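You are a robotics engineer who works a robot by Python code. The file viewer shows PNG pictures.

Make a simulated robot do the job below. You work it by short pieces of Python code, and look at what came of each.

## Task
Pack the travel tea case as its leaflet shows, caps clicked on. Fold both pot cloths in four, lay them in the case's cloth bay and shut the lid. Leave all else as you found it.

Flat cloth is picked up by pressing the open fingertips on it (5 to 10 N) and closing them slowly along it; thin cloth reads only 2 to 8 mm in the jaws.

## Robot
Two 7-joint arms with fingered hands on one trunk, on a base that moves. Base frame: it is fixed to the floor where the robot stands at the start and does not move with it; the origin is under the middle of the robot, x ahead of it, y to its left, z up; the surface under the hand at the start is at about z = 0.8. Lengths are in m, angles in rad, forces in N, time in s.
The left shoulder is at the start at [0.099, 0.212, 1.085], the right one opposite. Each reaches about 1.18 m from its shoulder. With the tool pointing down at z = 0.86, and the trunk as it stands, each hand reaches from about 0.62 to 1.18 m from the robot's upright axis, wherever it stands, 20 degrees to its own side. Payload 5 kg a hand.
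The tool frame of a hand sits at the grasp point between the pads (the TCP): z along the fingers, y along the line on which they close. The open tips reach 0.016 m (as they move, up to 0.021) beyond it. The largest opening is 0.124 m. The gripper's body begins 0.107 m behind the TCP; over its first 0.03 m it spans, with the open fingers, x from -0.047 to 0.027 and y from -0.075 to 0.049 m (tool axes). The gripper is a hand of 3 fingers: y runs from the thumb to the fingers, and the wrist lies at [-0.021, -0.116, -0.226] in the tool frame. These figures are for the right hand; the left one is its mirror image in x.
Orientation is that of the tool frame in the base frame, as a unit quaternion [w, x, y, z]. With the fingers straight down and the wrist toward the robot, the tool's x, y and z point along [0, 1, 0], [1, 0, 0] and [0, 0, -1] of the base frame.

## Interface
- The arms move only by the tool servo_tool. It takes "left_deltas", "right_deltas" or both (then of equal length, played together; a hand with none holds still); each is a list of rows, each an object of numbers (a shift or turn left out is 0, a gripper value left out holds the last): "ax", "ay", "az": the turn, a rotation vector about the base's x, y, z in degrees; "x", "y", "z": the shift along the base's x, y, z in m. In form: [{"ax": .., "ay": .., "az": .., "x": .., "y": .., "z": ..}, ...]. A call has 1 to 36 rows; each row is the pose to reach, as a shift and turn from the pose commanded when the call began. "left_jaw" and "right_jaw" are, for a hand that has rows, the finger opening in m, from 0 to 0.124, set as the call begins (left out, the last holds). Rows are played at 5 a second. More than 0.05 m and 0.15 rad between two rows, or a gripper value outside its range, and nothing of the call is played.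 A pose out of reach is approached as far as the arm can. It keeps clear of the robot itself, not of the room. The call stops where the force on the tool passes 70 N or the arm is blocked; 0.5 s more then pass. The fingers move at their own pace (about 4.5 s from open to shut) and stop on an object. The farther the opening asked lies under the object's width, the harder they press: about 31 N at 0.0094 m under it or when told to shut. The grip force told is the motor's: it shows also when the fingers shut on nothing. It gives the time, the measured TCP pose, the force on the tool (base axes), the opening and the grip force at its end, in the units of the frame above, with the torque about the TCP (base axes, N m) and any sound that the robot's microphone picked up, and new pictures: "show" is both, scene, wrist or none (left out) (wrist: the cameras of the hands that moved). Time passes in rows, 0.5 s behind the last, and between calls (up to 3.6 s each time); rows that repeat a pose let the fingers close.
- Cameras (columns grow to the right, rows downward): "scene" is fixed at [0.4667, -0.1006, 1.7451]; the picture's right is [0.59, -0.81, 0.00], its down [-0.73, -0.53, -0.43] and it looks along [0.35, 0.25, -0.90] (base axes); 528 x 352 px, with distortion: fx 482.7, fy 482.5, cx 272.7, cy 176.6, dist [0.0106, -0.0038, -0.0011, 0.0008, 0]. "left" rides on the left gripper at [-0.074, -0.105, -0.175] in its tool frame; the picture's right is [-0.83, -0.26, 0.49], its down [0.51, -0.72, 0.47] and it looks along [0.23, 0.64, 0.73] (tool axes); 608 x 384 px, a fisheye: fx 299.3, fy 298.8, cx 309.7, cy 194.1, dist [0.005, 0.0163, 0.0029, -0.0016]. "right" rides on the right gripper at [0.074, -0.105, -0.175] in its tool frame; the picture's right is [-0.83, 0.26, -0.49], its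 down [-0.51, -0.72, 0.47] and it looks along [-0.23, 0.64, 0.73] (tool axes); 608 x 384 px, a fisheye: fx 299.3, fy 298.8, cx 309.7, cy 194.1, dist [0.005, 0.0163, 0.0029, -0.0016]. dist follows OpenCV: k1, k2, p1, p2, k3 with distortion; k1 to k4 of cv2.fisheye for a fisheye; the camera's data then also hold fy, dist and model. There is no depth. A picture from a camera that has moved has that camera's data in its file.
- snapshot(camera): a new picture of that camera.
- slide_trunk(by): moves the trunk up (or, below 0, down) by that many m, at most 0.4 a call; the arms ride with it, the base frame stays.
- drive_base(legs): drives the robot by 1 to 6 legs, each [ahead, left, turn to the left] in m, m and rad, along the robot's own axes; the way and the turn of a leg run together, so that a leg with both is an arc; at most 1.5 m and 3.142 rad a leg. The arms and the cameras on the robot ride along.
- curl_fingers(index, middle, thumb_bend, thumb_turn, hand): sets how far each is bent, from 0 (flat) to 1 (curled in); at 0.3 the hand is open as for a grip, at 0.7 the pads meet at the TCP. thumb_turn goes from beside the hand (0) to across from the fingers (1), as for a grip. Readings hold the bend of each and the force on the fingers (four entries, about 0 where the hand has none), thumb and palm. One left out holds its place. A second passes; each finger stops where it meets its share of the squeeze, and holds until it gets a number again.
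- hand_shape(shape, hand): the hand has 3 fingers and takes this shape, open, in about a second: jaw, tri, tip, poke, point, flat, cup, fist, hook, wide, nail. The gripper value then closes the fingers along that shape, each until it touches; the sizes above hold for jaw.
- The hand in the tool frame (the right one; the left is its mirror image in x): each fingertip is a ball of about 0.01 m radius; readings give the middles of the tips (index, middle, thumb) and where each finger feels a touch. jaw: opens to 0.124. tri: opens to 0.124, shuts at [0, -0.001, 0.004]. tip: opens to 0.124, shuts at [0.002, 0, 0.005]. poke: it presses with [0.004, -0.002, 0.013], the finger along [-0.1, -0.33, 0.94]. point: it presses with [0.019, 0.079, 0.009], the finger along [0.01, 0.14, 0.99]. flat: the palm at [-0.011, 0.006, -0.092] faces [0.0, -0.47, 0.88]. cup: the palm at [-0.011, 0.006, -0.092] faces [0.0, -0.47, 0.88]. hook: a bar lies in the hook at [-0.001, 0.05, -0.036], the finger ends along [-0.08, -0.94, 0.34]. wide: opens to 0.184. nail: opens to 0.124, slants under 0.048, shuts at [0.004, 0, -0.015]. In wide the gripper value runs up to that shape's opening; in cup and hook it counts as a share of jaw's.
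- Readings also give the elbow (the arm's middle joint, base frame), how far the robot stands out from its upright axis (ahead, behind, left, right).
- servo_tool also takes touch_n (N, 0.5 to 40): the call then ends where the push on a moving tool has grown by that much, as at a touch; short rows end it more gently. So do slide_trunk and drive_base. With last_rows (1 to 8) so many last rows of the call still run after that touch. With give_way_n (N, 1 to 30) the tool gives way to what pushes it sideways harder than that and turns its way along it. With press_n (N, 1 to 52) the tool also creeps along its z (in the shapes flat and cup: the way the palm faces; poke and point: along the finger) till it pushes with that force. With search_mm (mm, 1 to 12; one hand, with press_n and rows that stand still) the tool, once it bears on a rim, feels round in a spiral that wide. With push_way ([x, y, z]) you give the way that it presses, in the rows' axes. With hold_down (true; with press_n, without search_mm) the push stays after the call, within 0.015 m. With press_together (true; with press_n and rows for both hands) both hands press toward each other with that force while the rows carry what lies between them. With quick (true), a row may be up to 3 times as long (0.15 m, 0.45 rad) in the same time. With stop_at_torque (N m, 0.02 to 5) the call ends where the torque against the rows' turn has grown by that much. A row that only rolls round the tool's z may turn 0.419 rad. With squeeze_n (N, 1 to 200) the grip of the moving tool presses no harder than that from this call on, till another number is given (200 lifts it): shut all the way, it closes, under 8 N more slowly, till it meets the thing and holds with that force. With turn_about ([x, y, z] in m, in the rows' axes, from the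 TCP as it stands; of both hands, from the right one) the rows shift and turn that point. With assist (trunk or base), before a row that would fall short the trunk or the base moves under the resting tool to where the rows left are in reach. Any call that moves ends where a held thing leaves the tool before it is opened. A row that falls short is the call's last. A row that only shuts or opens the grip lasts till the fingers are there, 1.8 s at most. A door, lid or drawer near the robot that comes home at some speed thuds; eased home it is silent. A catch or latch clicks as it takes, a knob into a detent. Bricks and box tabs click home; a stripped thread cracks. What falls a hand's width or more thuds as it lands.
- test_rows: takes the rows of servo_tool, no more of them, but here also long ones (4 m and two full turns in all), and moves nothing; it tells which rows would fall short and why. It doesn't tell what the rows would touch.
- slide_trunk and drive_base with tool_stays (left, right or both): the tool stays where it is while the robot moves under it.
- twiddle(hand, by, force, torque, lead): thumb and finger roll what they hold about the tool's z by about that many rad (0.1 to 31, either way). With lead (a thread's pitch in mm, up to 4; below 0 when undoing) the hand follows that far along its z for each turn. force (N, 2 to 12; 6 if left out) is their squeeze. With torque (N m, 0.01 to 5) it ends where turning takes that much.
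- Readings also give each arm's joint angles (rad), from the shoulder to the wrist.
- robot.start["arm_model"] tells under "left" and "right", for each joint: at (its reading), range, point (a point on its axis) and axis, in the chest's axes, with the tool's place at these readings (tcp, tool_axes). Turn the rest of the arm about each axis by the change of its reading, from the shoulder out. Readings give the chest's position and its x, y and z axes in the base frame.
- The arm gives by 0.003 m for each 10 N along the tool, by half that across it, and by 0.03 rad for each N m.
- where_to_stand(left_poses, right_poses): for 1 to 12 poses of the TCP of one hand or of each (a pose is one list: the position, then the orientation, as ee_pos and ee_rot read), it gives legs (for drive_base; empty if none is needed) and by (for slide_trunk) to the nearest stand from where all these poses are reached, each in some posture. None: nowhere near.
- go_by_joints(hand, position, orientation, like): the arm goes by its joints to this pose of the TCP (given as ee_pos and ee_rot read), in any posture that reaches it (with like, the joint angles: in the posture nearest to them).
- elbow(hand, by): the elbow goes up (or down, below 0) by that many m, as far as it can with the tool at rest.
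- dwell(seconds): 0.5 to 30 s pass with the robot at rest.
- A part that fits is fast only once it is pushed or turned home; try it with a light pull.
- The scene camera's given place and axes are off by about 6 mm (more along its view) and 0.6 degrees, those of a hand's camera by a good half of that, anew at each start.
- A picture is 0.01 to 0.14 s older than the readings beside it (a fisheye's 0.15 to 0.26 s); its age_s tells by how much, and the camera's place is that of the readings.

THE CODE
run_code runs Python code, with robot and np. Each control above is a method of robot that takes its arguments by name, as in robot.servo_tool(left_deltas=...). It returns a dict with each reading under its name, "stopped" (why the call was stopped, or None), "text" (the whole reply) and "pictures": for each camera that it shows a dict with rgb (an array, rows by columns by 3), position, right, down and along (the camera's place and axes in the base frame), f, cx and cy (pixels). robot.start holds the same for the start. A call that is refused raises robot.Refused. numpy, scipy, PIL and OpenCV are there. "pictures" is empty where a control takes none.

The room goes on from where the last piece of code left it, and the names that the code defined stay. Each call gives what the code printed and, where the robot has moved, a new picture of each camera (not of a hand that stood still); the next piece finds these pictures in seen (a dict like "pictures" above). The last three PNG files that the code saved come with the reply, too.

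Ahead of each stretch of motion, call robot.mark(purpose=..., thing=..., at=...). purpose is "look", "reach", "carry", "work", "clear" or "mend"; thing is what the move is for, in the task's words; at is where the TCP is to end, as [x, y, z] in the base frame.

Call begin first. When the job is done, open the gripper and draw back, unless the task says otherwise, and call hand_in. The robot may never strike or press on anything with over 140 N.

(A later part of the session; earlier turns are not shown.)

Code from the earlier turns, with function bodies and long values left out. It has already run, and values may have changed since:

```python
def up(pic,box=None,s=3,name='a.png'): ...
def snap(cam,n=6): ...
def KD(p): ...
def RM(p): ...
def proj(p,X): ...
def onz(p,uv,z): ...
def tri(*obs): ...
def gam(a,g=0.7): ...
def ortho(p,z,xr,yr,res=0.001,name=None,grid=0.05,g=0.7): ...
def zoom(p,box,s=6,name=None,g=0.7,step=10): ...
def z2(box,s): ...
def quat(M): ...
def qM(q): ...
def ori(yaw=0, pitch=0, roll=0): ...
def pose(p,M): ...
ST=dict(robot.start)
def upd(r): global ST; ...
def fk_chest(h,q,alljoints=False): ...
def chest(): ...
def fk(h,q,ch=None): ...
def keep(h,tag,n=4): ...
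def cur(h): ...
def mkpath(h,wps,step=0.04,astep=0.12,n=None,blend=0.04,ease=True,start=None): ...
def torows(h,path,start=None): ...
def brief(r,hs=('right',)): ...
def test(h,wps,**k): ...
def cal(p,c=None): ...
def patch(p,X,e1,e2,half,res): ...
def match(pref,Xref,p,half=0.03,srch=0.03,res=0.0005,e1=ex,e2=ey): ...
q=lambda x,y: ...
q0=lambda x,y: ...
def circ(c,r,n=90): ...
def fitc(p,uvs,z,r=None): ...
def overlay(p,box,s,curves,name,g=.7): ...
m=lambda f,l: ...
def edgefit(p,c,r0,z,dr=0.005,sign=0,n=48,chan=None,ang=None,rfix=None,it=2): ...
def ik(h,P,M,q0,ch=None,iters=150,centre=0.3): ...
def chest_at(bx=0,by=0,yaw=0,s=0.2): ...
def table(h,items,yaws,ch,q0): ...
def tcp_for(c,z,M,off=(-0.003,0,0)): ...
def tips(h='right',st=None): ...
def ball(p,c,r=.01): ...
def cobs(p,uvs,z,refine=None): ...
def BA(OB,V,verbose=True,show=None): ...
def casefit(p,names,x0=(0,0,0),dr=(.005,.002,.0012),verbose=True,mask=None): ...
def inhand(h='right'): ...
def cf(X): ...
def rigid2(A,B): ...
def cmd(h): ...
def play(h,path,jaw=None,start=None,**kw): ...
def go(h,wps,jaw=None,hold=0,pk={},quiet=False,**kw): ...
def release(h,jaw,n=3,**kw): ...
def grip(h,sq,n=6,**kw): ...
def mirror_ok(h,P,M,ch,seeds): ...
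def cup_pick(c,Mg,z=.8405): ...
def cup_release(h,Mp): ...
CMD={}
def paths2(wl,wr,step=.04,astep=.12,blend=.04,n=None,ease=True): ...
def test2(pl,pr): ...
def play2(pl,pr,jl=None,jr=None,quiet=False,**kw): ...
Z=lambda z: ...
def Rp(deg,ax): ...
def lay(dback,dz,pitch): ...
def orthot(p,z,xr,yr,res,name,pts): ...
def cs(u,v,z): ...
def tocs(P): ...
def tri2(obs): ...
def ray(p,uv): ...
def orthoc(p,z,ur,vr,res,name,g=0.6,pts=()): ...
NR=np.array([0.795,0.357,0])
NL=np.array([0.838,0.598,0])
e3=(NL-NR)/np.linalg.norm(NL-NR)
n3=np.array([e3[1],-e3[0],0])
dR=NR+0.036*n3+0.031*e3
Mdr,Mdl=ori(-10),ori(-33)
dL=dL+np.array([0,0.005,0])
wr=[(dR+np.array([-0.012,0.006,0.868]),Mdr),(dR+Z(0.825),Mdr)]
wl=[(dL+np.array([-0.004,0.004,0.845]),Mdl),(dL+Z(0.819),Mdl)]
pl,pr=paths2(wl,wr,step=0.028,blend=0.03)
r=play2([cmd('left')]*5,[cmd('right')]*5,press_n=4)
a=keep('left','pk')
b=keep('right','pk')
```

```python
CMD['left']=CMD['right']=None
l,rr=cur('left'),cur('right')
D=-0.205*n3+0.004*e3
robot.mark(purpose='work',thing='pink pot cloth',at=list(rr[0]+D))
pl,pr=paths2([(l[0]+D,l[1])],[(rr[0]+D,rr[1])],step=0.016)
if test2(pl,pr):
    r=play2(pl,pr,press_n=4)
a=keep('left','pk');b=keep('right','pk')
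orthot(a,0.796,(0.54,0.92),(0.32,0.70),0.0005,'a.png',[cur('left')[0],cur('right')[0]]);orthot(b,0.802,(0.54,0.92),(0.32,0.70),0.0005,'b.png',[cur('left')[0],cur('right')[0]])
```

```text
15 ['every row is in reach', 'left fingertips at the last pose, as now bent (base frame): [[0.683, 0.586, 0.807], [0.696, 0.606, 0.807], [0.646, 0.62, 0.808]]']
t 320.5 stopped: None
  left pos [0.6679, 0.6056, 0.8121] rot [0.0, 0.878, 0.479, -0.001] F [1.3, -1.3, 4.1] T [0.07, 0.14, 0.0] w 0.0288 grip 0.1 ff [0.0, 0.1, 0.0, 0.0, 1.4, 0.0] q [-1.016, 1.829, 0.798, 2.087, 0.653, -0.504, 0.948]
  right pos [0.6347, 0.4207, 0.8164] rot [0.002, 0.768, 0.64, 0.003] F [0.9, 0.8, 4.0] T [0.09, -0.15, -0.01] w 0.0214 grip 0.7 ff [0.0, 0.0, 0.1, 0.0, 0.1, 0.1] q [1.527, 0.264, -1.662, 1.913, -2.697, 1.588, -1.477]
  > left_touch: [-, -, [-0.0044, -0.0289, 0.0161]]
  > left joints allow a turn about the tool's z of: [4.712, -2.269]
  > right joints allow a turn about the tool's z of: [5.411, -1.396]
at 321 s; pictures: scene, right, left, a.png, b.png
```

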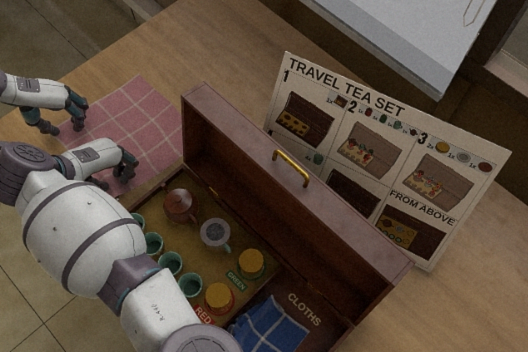

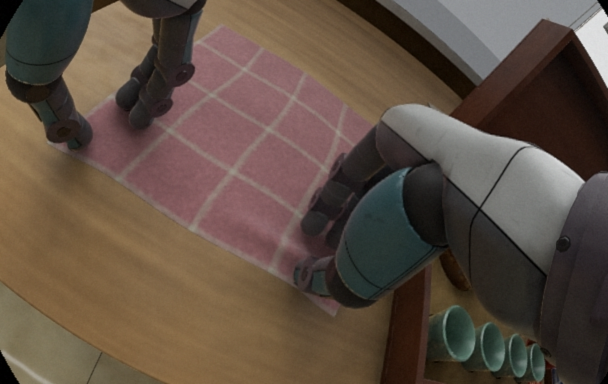

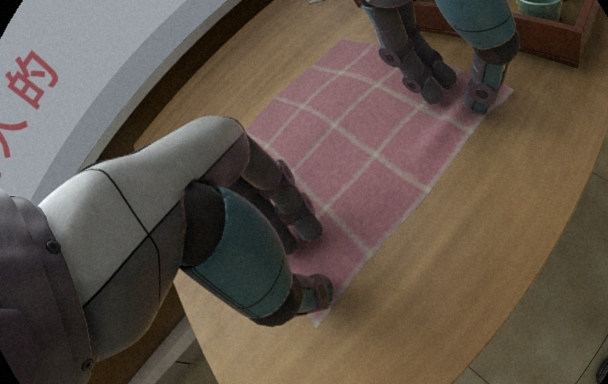

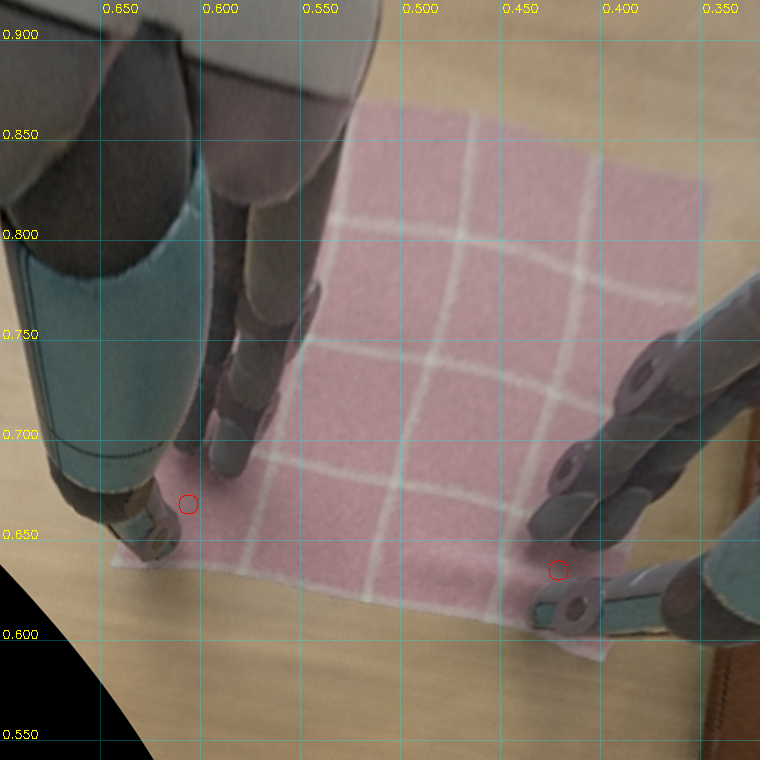

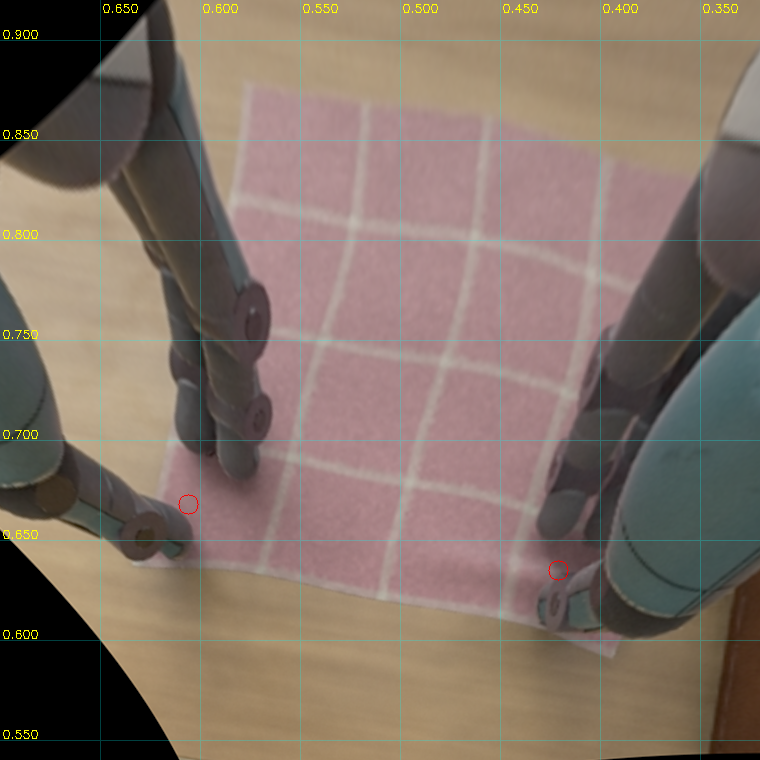

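```python
l,rr=cur('left'),cur('right')
pR=np.array([0.718,0.395,0]);pL=np.array([0.7545,0.575,0]);Mr,Ml=ori(-2),ori(-22)
robot.mark(purpose='reach',thing='pink pot cloth',at=[0.718,0.395,0.824])
wl=[(l[0]+Z(0.03),l[1]),(pL+Z(0.843),Ml),(pL+Z(0.819),Ml)]
wr=[(rr[0]+Z(0.03),rr[1]),(pR+Z(0.848),Mr),(pR+Z(0.824),Mr)]
pl,pr=paths2(wl,wr,step=0.017,blend=0.02)
if test2(pl,pr):
    r=play2(pl,pr,0.07,0.07)
a=keep('left','pk');b=keep('right','pk')
pts=list(tips('left'))+list(tips('right'))+[cur('left')[0],cur('right')[0]]
orthot(a,0.796,(0.54,0.92),(0.32,0.70),0.0005,'a.png',pts);orthot(b,0.802,(0.54,0.92),(0.32,0.70),0.0005,'b.png',pts)
```

```text
11 ['every row is in reach', 'left fingertips at the last pose, as now bent (base frame): [[0.773, 0.558, 0.812], [0.782, 0.581, 0.812], [0.731, 0.585, 0.814]]']
t 323.3 stopped: None
  left pos [0.7545, 0.5756, 0.8173] rot [-0.001, 0.829, 0.559, 0.001] F [0.3, -0.3, 0.0] T [0.04, 0.06, 0.01] w 0.0666 grip 0.0 ff [0.1, 0.0, 0.0, 0.1, 0.0, 0.0] q [-0.918, 2.075, 0.681, 1.941, 0.586, -0.541, 1.346]
  right pos [0.7175, 0.3952, 0.8224] rot [0.001, 0.72, 0.694, -0.004] F [0.0, 0.0, 0.1] T [0.0, -0.01, -0.01] w 0.0701 grip 0.1 ff [0.0, 0.0, 0.0, 0.0, 0.0, 0.0] q [1.59, 0.297, -1.637, 1.756, -2.606, 1.346, -1.712]
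  > left joints allow a turn about the tool's z of: [6.283, -2.269]
  > right joints allow a turn about the tool's z of: [5.585, -1.047]
at 323 s; pictures: scene, right, left, a.png, b.png
```

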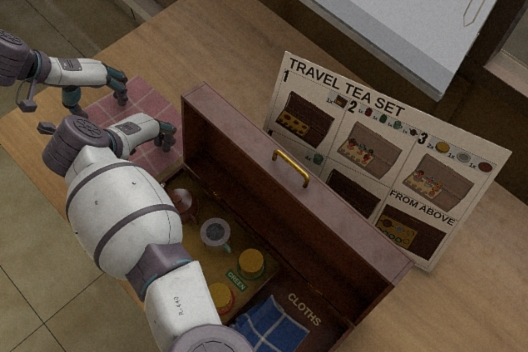

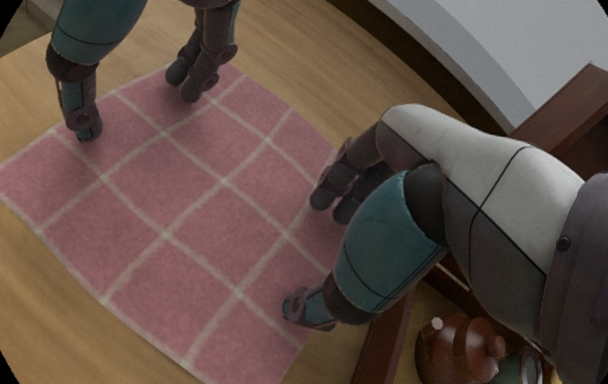

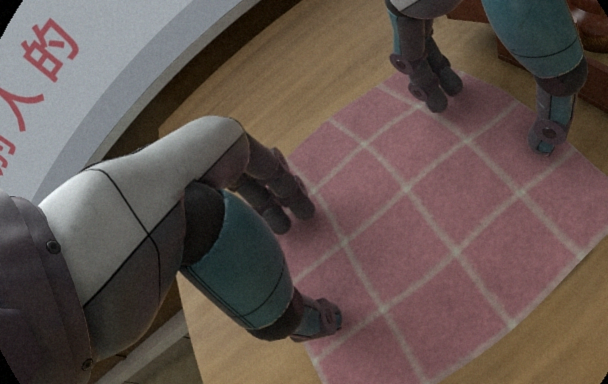

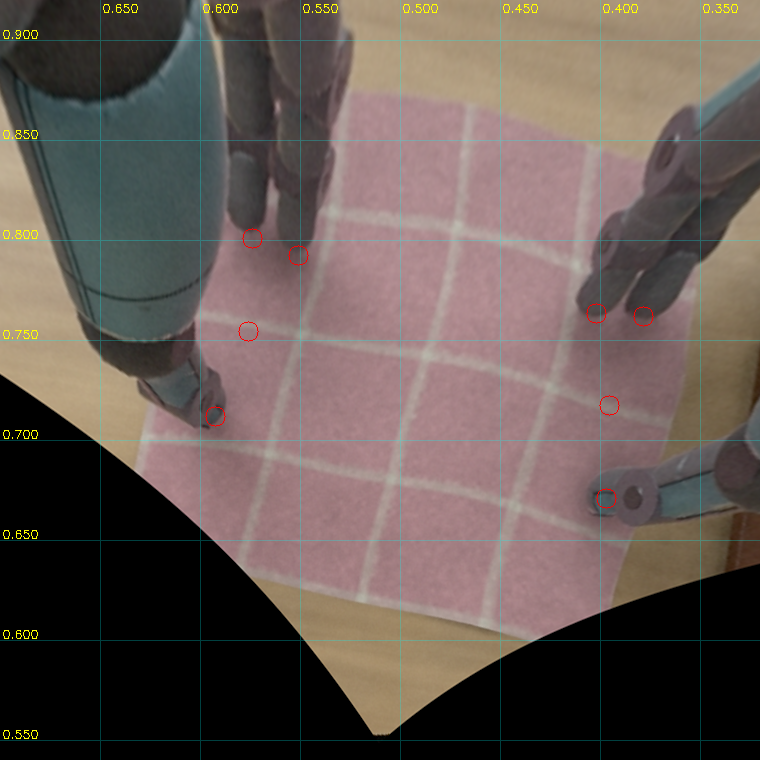

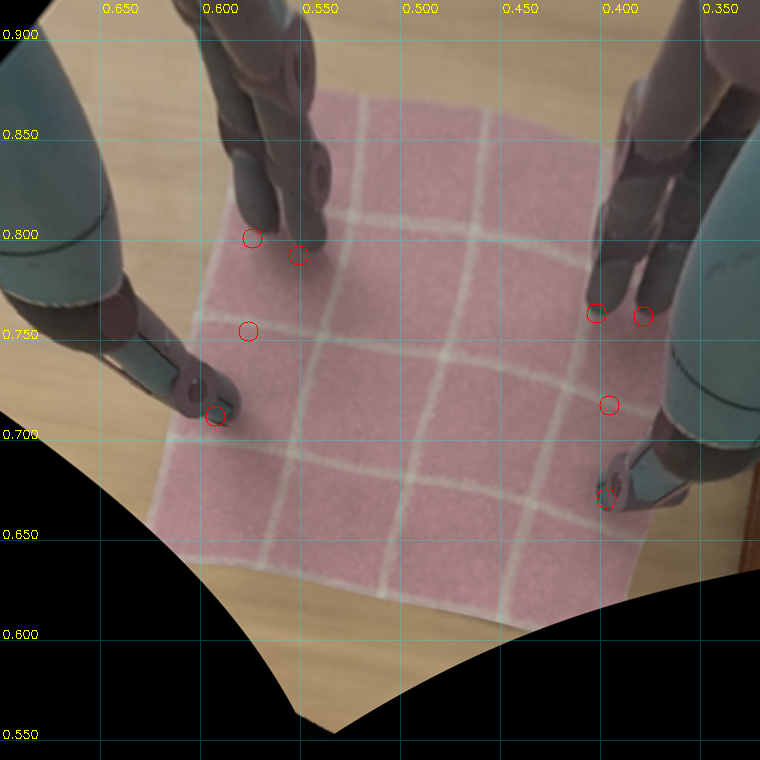

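```python
robot.mark(purpose='work',thing='pink pot cloth',at=[0.718,0.395,0.817])
l,rr=cmd('left'),cmd('right')
r=play2([(l[0]+0.002*n3,l[1])]*4,[rr]*4,press_n=8)
r=play2([cmd('left')]*10,[cmd('right')]*10,0.02,0.02,press_n=8,squeeze_n=20)
a=keep('left','pk');b=keep('right','pk')
zoom(a,(250,60,580,354),3,'a.png',step=0);zoom(b,(40,60,370,354),3,'b.png',step=0);
```

```text
t 324.6 stopped: None
  left pos [0.7565, 0.5751, 0.8127] rot [-0.002, 0.829, 0.559, 0.002] F [0.4, 0.7, 7.9] T [0.11, 0.11, 0.01] w 0.0701 grip 0.1 ff [0.1, 0.0, 0.1, 0.0, 0.1, 0.1] q [-0.932, 2.086, 0.684, 1.925, 0.583, -0.534, 1.353]
  right pos [0.7175, 0.3953, 0.8165] rot [0.003, 0.72, 0.694, -0.001] F [-0.3, -0.9, 9.7] T [0.08, -0.29, 0.01] w 0.0704 grip 0.2 ff [4.1, 0.9, 0.1, 0.0, 0.1, 0.0] q [1.581, 0.295, -1.644, 1.749, -2.62, 1.335, -1.707]
  > left_mean force: [0.53, 0.23, 6.04]
  > right_mean force: [0.26, -0.65, 5.94]
  > right_touch: [[0.0137, 0.0484, 0.0159], [-0.01, 0.0438, 0.0157], -]
  > left joints allow a turn about the tool's z of: [6.283, -2.269]
  > right joints allow a turn about the tool's z of: [5.236, -1.047]
t 327.9 stopped: None
  left pos [0.7561, 0.5746, 0.8124] rot [-0.001, 0.829, 0.559, 0.003] F [1.2, -0.5, 8.4] T [0.08, 0.15, 0.01] w 0.0086 grip 1.0 ff [0.0, 0.0, 0.0, 0.0, 5.8, 0.1] q [-0.934, 2.082, 0.688, 1.929, 0.574, -0.536, 1.358]
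  right pos [0.7178, 0.3958, 0.8162] rot [0.0, 0.717, 0.697, -0.001] F [0.5, 0.2, 7.4] T [-0.01, -0.04, -0.02] w 0.0096 grip 0.3 ff [0.8, 0.0, 0.1, 0.0, 2.1, 0.0] q [1.583, 0.297, -1.644, 1.747, -2.611, 1.326, -1.716]
  > left_mean force: [1.13, -0.27, 7.55]
  > left_touch: [-, -, [-0.0055, -0.0208, 0.016]]
  > right_mean force: [0.21, 0.12, 7.63]
  > right_touch: [[0.0144, 0.0128, 0.0159], -, [0.0046, -0.0194, 0.0158]]
  > left joints allow a turn about the tool's z of: [6.283, -2.269]
  > right joints allow a turn about the tool's z of: [5.236, -1.047]
at 328 s; pictures: scene, right, left, a.png, b.png
```

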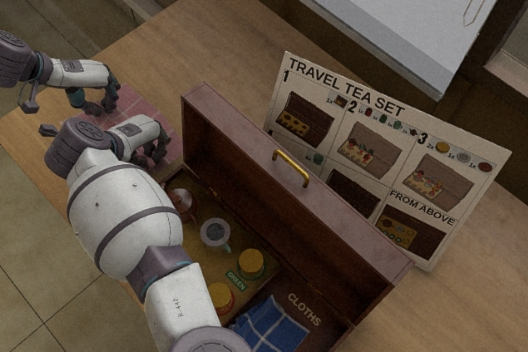

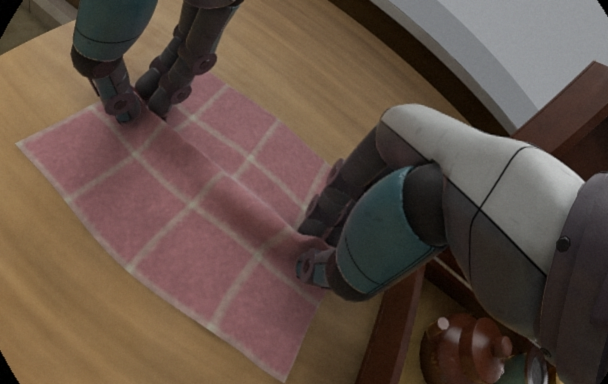

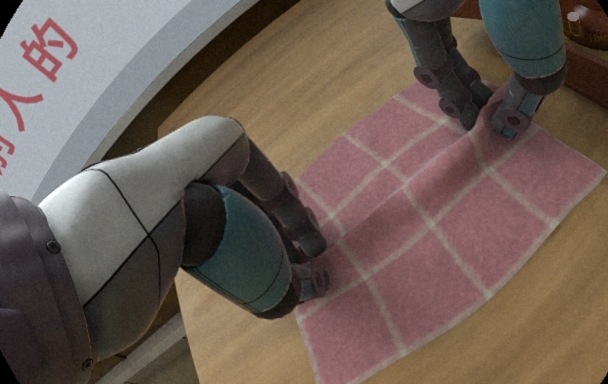

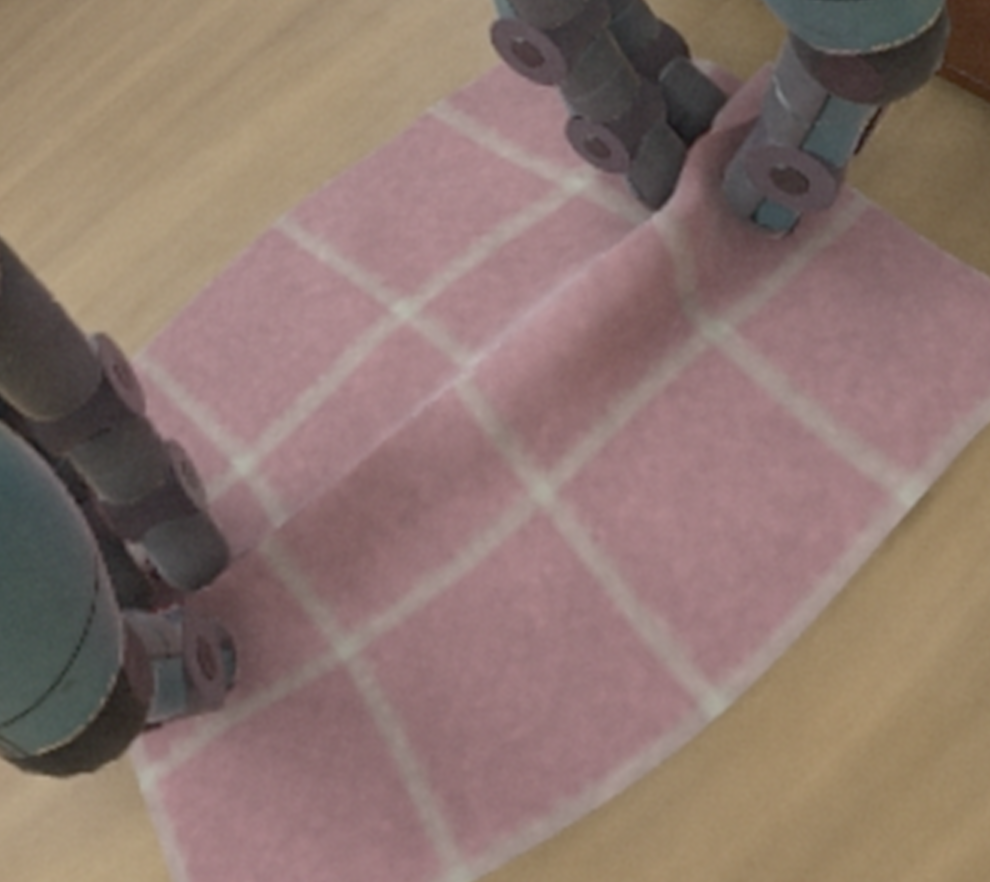

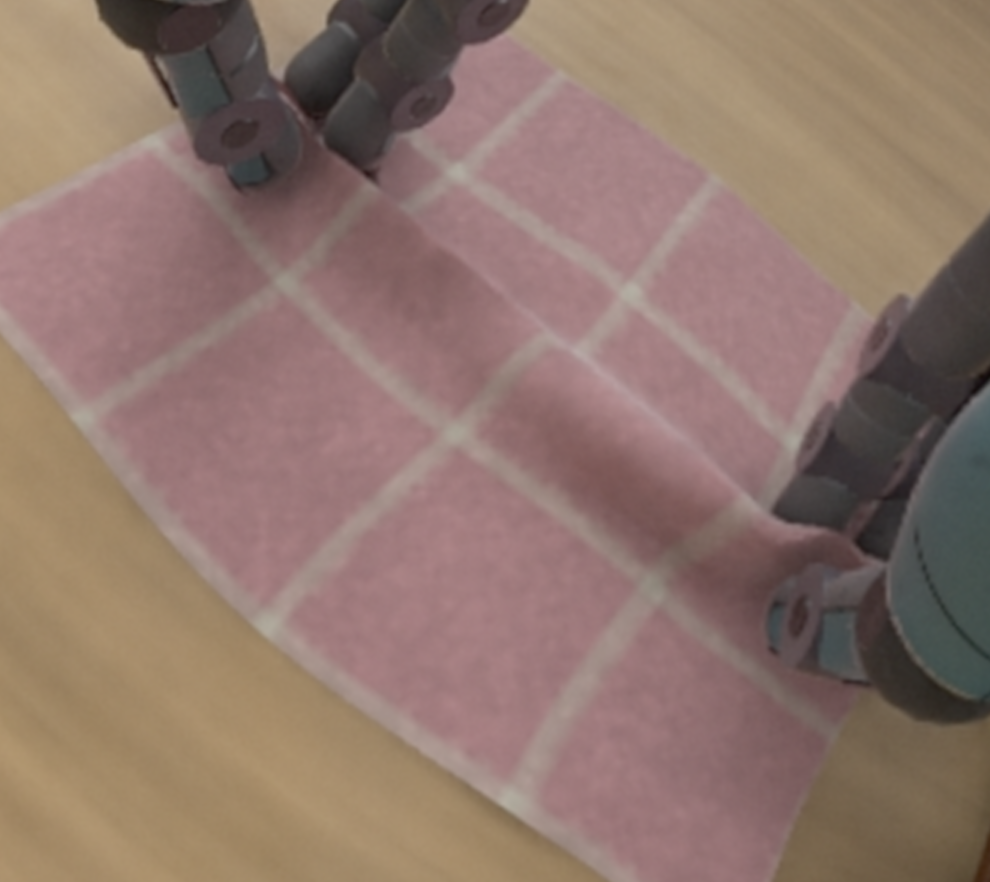

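```python
r=play2([cmd('left')]*6,[cmd('right')]*6,0.0,0.0,press_n=7,squeeze_n=20)
l,rr=cur('left'),cur('right')
L0=l[0]+Z(0.108)+0.012*n3;R0=rr[0]+Z(0.108)+0.012*n3
robot.mark(purpose='work',thing='pink pot cloth',at=list(R0))
pl,pr=paths2([(L0,Ml)],[(R0,Mr)],step=0.014)
r=play2(pl,pr)
a=keep('left','pk');b=keep('right','pk')
zoom(a,(250,90,580,384),3,'a.png',step=0);zoom(b,(40,90,370,384),3,'b.png',step=0);
```

```text
t 329.9 stopped: None
  left pos [0.7554, 0.5737, 0.8126] rot [0.001, 0.829, 0.559, 0.002] F [-0.1, -2.0, 8.3] T [-0.02, 0.13, 0.01] w 0.0 grip 20.1 ff [2.8, 0.1, 0.1, 0.0, 1.4, 0.0] q [-0.935, 2.08, 0.688, 1.929, 0.571, -0.534, 1.36]
  right pos [0.7173, 0.3953, 0.8156] rot [-0.001, 0.717, 0.697, -0.001] F [0.4, -0.5, 6.5] T [0.09, -0.09, 0.0] w 0.0051 grip 19.9 ff [0.0, 0.0, 0.0, 0.0, 0.0, 0.0] q [1.583, 0.298, -1.644, 1.747, -2.613, 1.326, -1.714]
  > left_mean force: [-0.74, -1.01, 6.95]
  > left_touch: [[-0.0121, 0.0075, 0.0156], -, [-0.0028, -0.0178, 0.0168]]
  > right_mean force: [0.02, -1.08, 6.9]
  > left joints allow a turn about the tool's z of: [6.283, -2.269]
  > right joints allow a turn about the tool's z of: [5.236, -1.047]
t 332.5 stopped: None
  left pos [0.7674, 0.5732, 0.9161] rot [-0.004, 0.828, 0.561, -0.002] F [0.2, -0.6, -0.2] T [0.06, 0.05, 0.03] w 0.0 grip 19.5 ff [0.0, 0.0, 0.1, 0.0, 0.1, 0.0] q [-0.639, 2.079, 0.565, 1.997, 0.892, -0.564, 1.147]
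  right pos [0.7289, 0.3934, 0.9196] rot [0.0, 0.72, 0.694, -0.002] F [0.0, -0.1, -0.1] T [0.05, -0.02, 0.01] w 0.0048 grip 20.5 ff [0.0, 0.0, 0.0, 0.0, 0.1, 0.0] q [1.702, 0.307, -1.564, 1.813, -2.468, 1.426, -1.752]
  > left joints allow a turn about the tool's z of: [0.349, -2.269]
  > right joints allow a turn about the tool's z of: [5.061, -1.047]
at 333 s; pictures: scene, right, left, a.png, b.png
```

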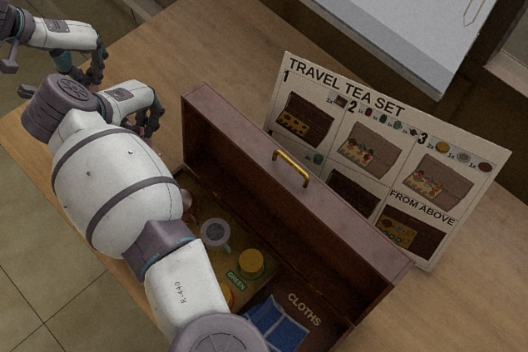

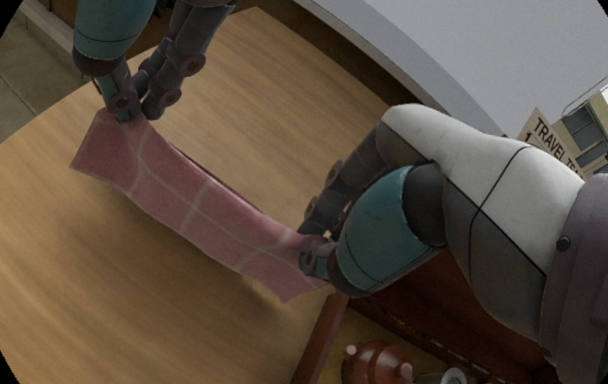

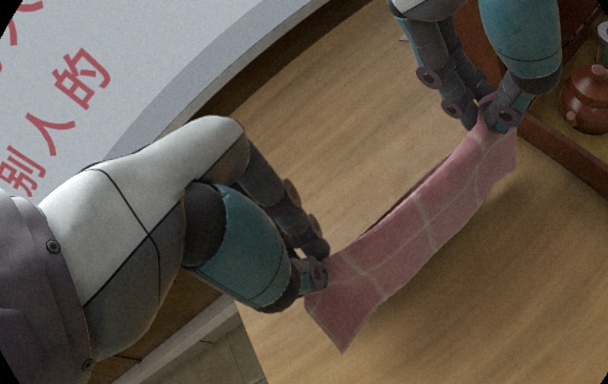

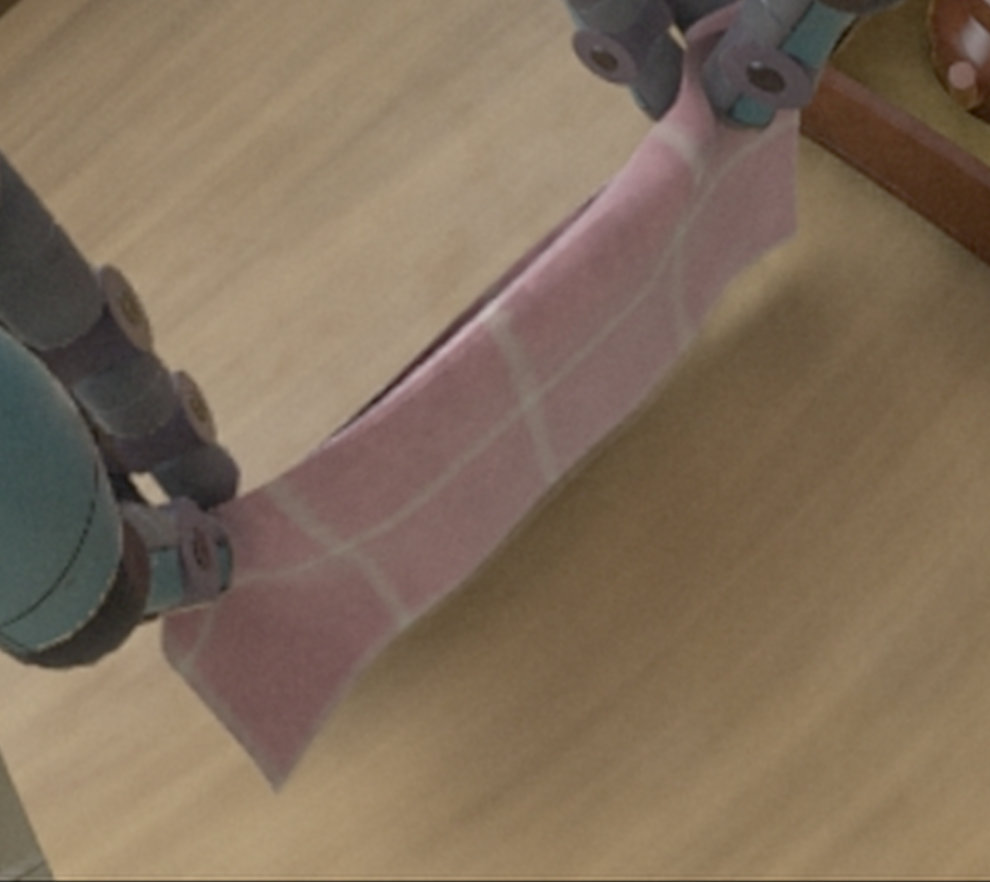

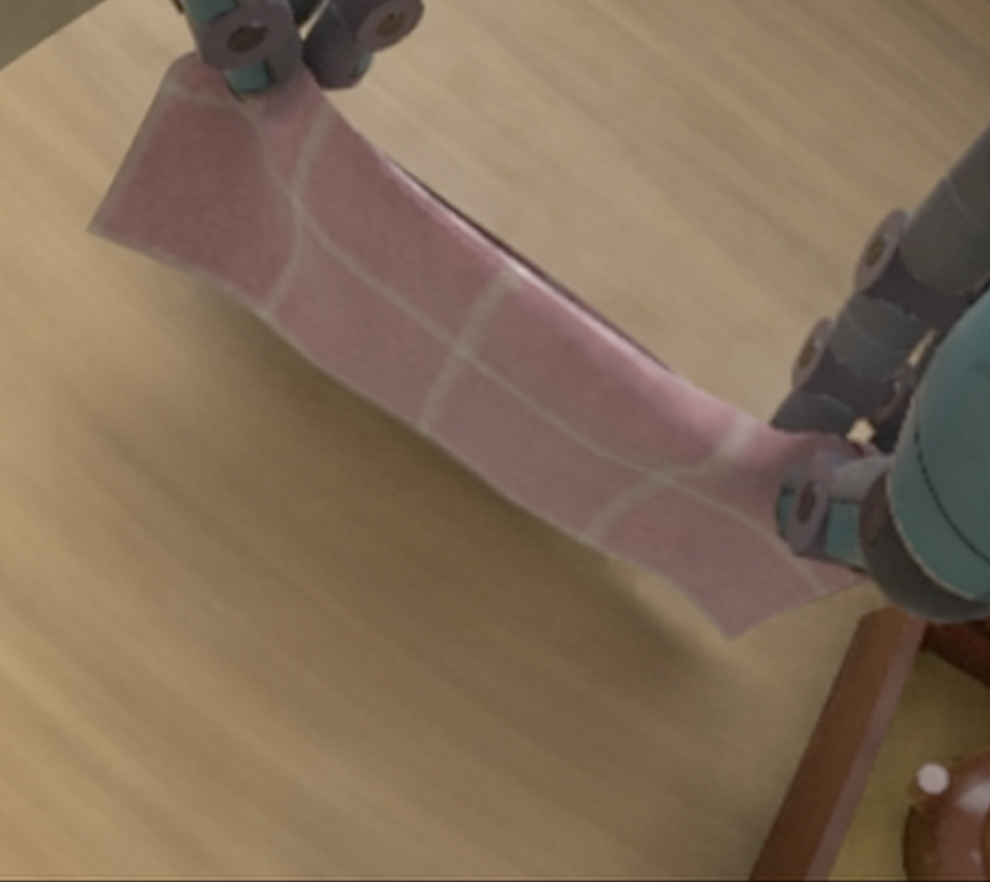

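```python
ca,cb=cal(a),cal(b)
for u1,u2 in [((553,478),(425,432)),((278,790),(92,230)),((795,235),(733,637)),((490,315),(510,270))]:
    print(tri((ca,(250+u1[0]/3,90+u1[1]/3)),(cb,(40+u2[0]/3,90+u2[1]/3))))
def lay(dback,dz,pitch):
    Q=Rp(-pitch,e3)
    return (L0-dback*n3+Z(dz),Q@Ml),(R0-dback*n3+Z(dz),Q@Mr)
w=[lay(0.010,-0.022,4),lay(0.06,-0.040,14),lay(0.11,-0.078,25),lay(0.135,-0.094,30)]
pl,pr=paths2([a_ for a_,b_ in w],[b_ for a_,b_ in w],step=0.012,blend=0.015);test2(pl,pr);print(pl[-1][0],pr[-1][0])
```

```text
(array([0.7426, 0.4901, 0.7854]), [[-0.7, -1.2], [-1.0, 1.0]])
(array([0.7349, 0.633 , 0.8001]), [[-1.0, -2.4], [-2.1, 1.5]])
(array([0.7246, 0.3546, 0.7801]), [[-1.3, -2.1], [-1.8, 1.7]])
(array([0.7465, 0.4856, 0.8991]), [[-1.2, -2.0], [-1.7, 1.6]])
17 ['every row is in reach', 'left fingertips at the last pose, as now bent (base frame): [[0.637, 0.587, 0.819], [0.643, 0.61, 0.822], [0.626, 0.601, 0.813]]']
[0.6343123  0.59530486 0.8266    ] [0.5962123  0.41690486 0.8296    ]
at 333 s; pictures: scene
```

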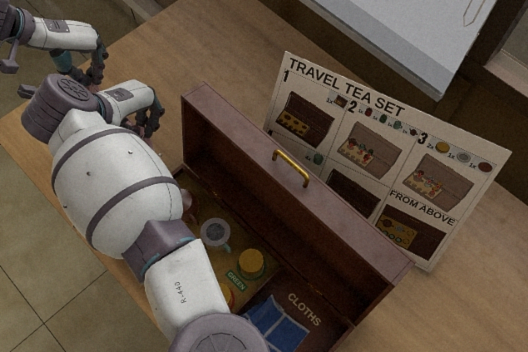

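```python
robot.mark(purpose='work',thing='pink pot cloth',at=[0.59,0.418,0.83])
w=[lay(0.018,-0.012,4),lay(0.065,-0.030,14),lay(0.115,-0.073,25),lay(0.138,-0.093,30)]
pl,pr=paths2([a_ for a_,b_ in w],[b_ for a_,b_ in w],step=0.012,blend=0.015)
if test2(pl,pr): r=play2(pl,pr)
a=keep('left','pk');b=keep('right','pk');s=keep('scene','pk')
zoom(a,(250,60,580,354),3,'a.png',step=0);zoom(b,(40,60,370,354),3,'b.png',step=0);zoom(s,(0,60,200,260),4,'c.png',step=0);
```

```text
17 ['every row is in reach', 'left fingertips at the last pose, as now bent (base frame): [[0.634, 0.587, 0.82], [0.64, 0.611, 0.823], [0.623, 0.602, 0.814]]']
t 337.2 stopped: None
  left pos [0.6318, 0.5974, 0.8237] rot [0.18, 0.8, 0.541, 0.185] F [0.3, -0.3, -0.1] T [-0.03, 0.04, -0.02] w 0.0 grip 20.0 ff [0.1, 0.0, 0.1, 0.0, 0.1, 0.0] q [-1.016, 1.859, 0.443, 2.274, -0.675, -0.993, 2.075]
  right pos [0.5936, 0.4176, 0.8262] rot [0.209, 0.697, 0.67, 0.15] F [-0.2, 0.1, 0.1] T [0.03, -0.02, 0.03] w 0.0048 grip 20.1 ff [0.1, 0.1, 0.1, 0.1, 0.1, 0.1] q [2.007, -0.099, -2.41, 2.077, -2.862, 1.719, -0.717]
  > left joints allow a turn about the tool's z of: [5.061, -1.222]
  > right joints allow a turn about the tool's z of: [5.061, -0.175]
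at 337 s; pictures: scene, right, left, a.png, b.png, c.png
```

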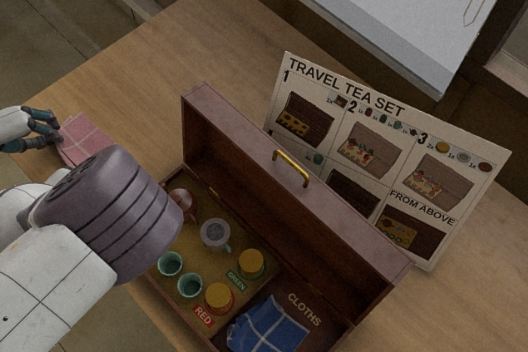

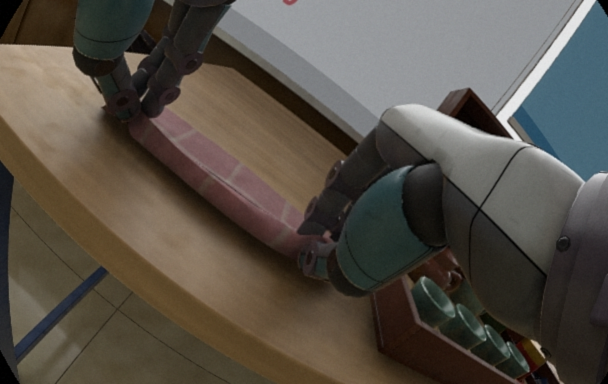

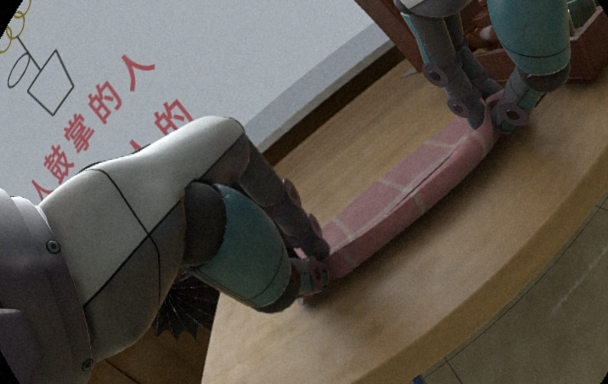

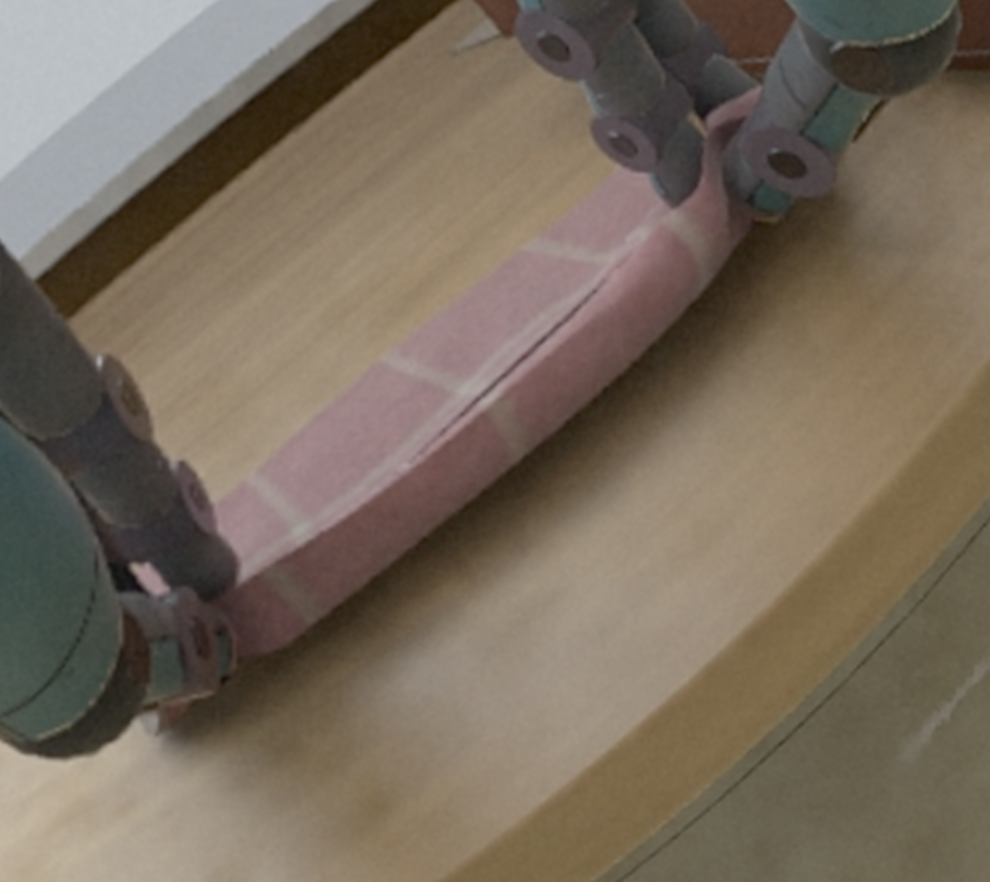

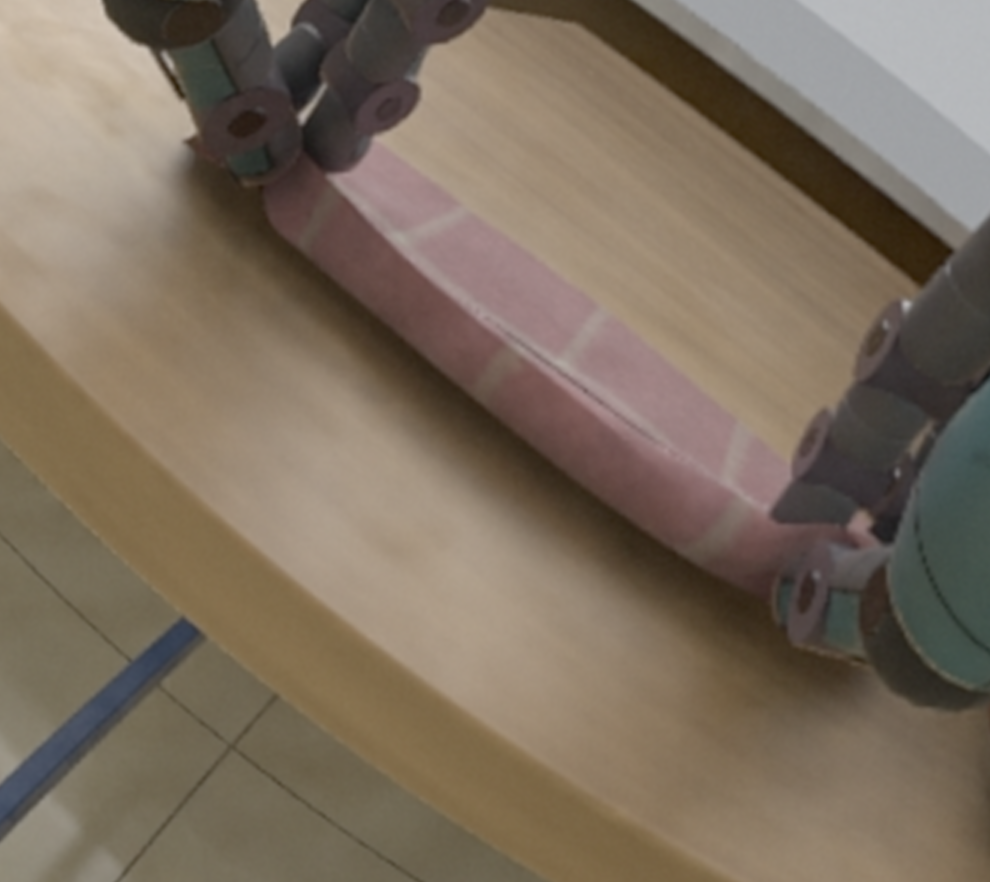

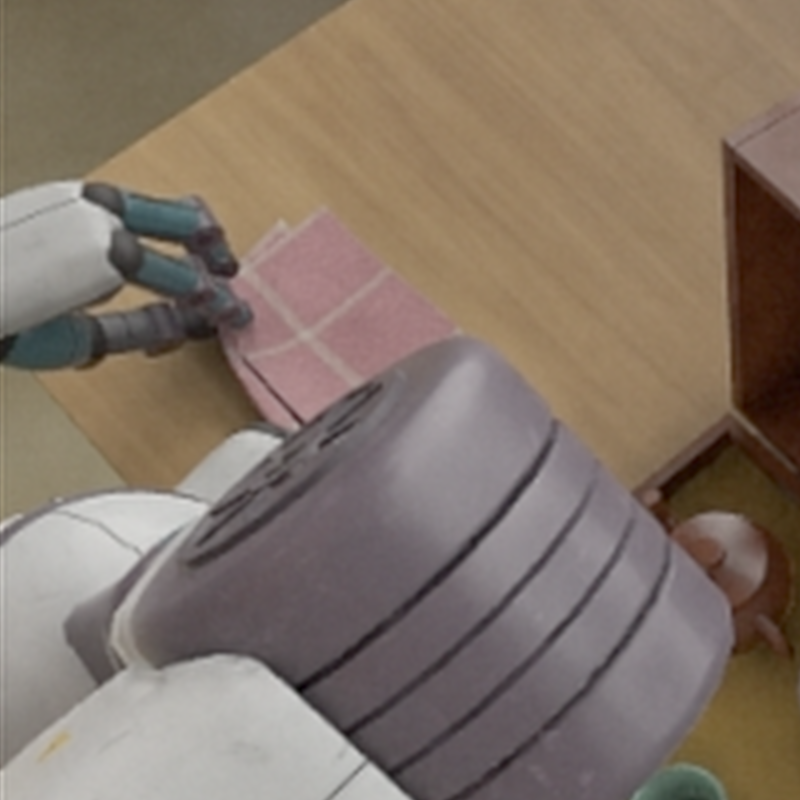

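```python
robot.mark(purpose='clear',thing='pink pot cloth',at=[0.605,0.42,0.92])
l,rr=cmd('left'),cmd('right')
r=play2([(l[0]+Z(.002),l[1])]*2+[(l[0]+Z(.003),l[1])],[(rr[0]+Z(.002),rr[1])]*2+[(rr[0]+Z(.003),rr[1])],0.028,0.028,quiet=True)
w1=lay(0.160,-0.068,27)
wl=[w1[0],(np.array([0.655,0.70,0.93]),ori(-40,3))]
wr=[w1[1],(np.array([0.605,0.43,0.92]),ori(20,5))]
pl,pr=paths2(wl,wr,step=0.025,blend=0.02)
if test2(pl,pr):
    r=play2(pl,pr,0.05,0.07)
a=keep('left','lay3');b=keep('right','lay3');s=keep('scene','lay3')
ortho(cal(a),0.798,(0.52,0.80),(0.32,0.68),0.0004,'a.png');ortho(cal(b),0.803,(0.52,0.80),(0.32,0.68),0.0004,'b.png');zoom(a,(320,70,560,290),4,'c.png',step=0);
```

```text
9 ['every row is in reach', 'left fingertips at the last pose, as now bent (base frame): [[0.668, 0.679, 0.922], [0.684, 0.698, 0.922], [0.636, 0.718, 0.92]]']
t 340.6 stopped: None
  left pos [0.6559, 0.7014, 0.926] rot [0.022, 0.906, 0.422, 0.011] F [0.5, -0.3, 0.0] T [0.04, 0.07, 0.0] w 0.0474 grip 0.0 ff [0.0, 0.0, 0.1, 0.1, 0.0, 0.1] q [-0.799, 1.475, 0.904, 2.121, 1.389, -0.639, -0.014]
  right pos [0.6052, 0.4299, 0.9157] rot [0.026, 0.574, 0.818, 0.033] F [0.4, -0.3, -0.1] T [0.06, 0.03, 0.03] w 0.0678 grip 0.0 ff [0.2, 0.0, 0.1, 0.0, 0.1, 0.0] q [2.101, 0.276, -2.056, 2.131, -2.534, 1.073, -1.449]
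  > left joints allow a turn about the tool's z of: [3.142, -2.618]
  > right joints allow a turn about the tool's z of: [5.236, -1.745]
at 341 s; pictures: scene, right, left, a.png, b.png, c.png
```

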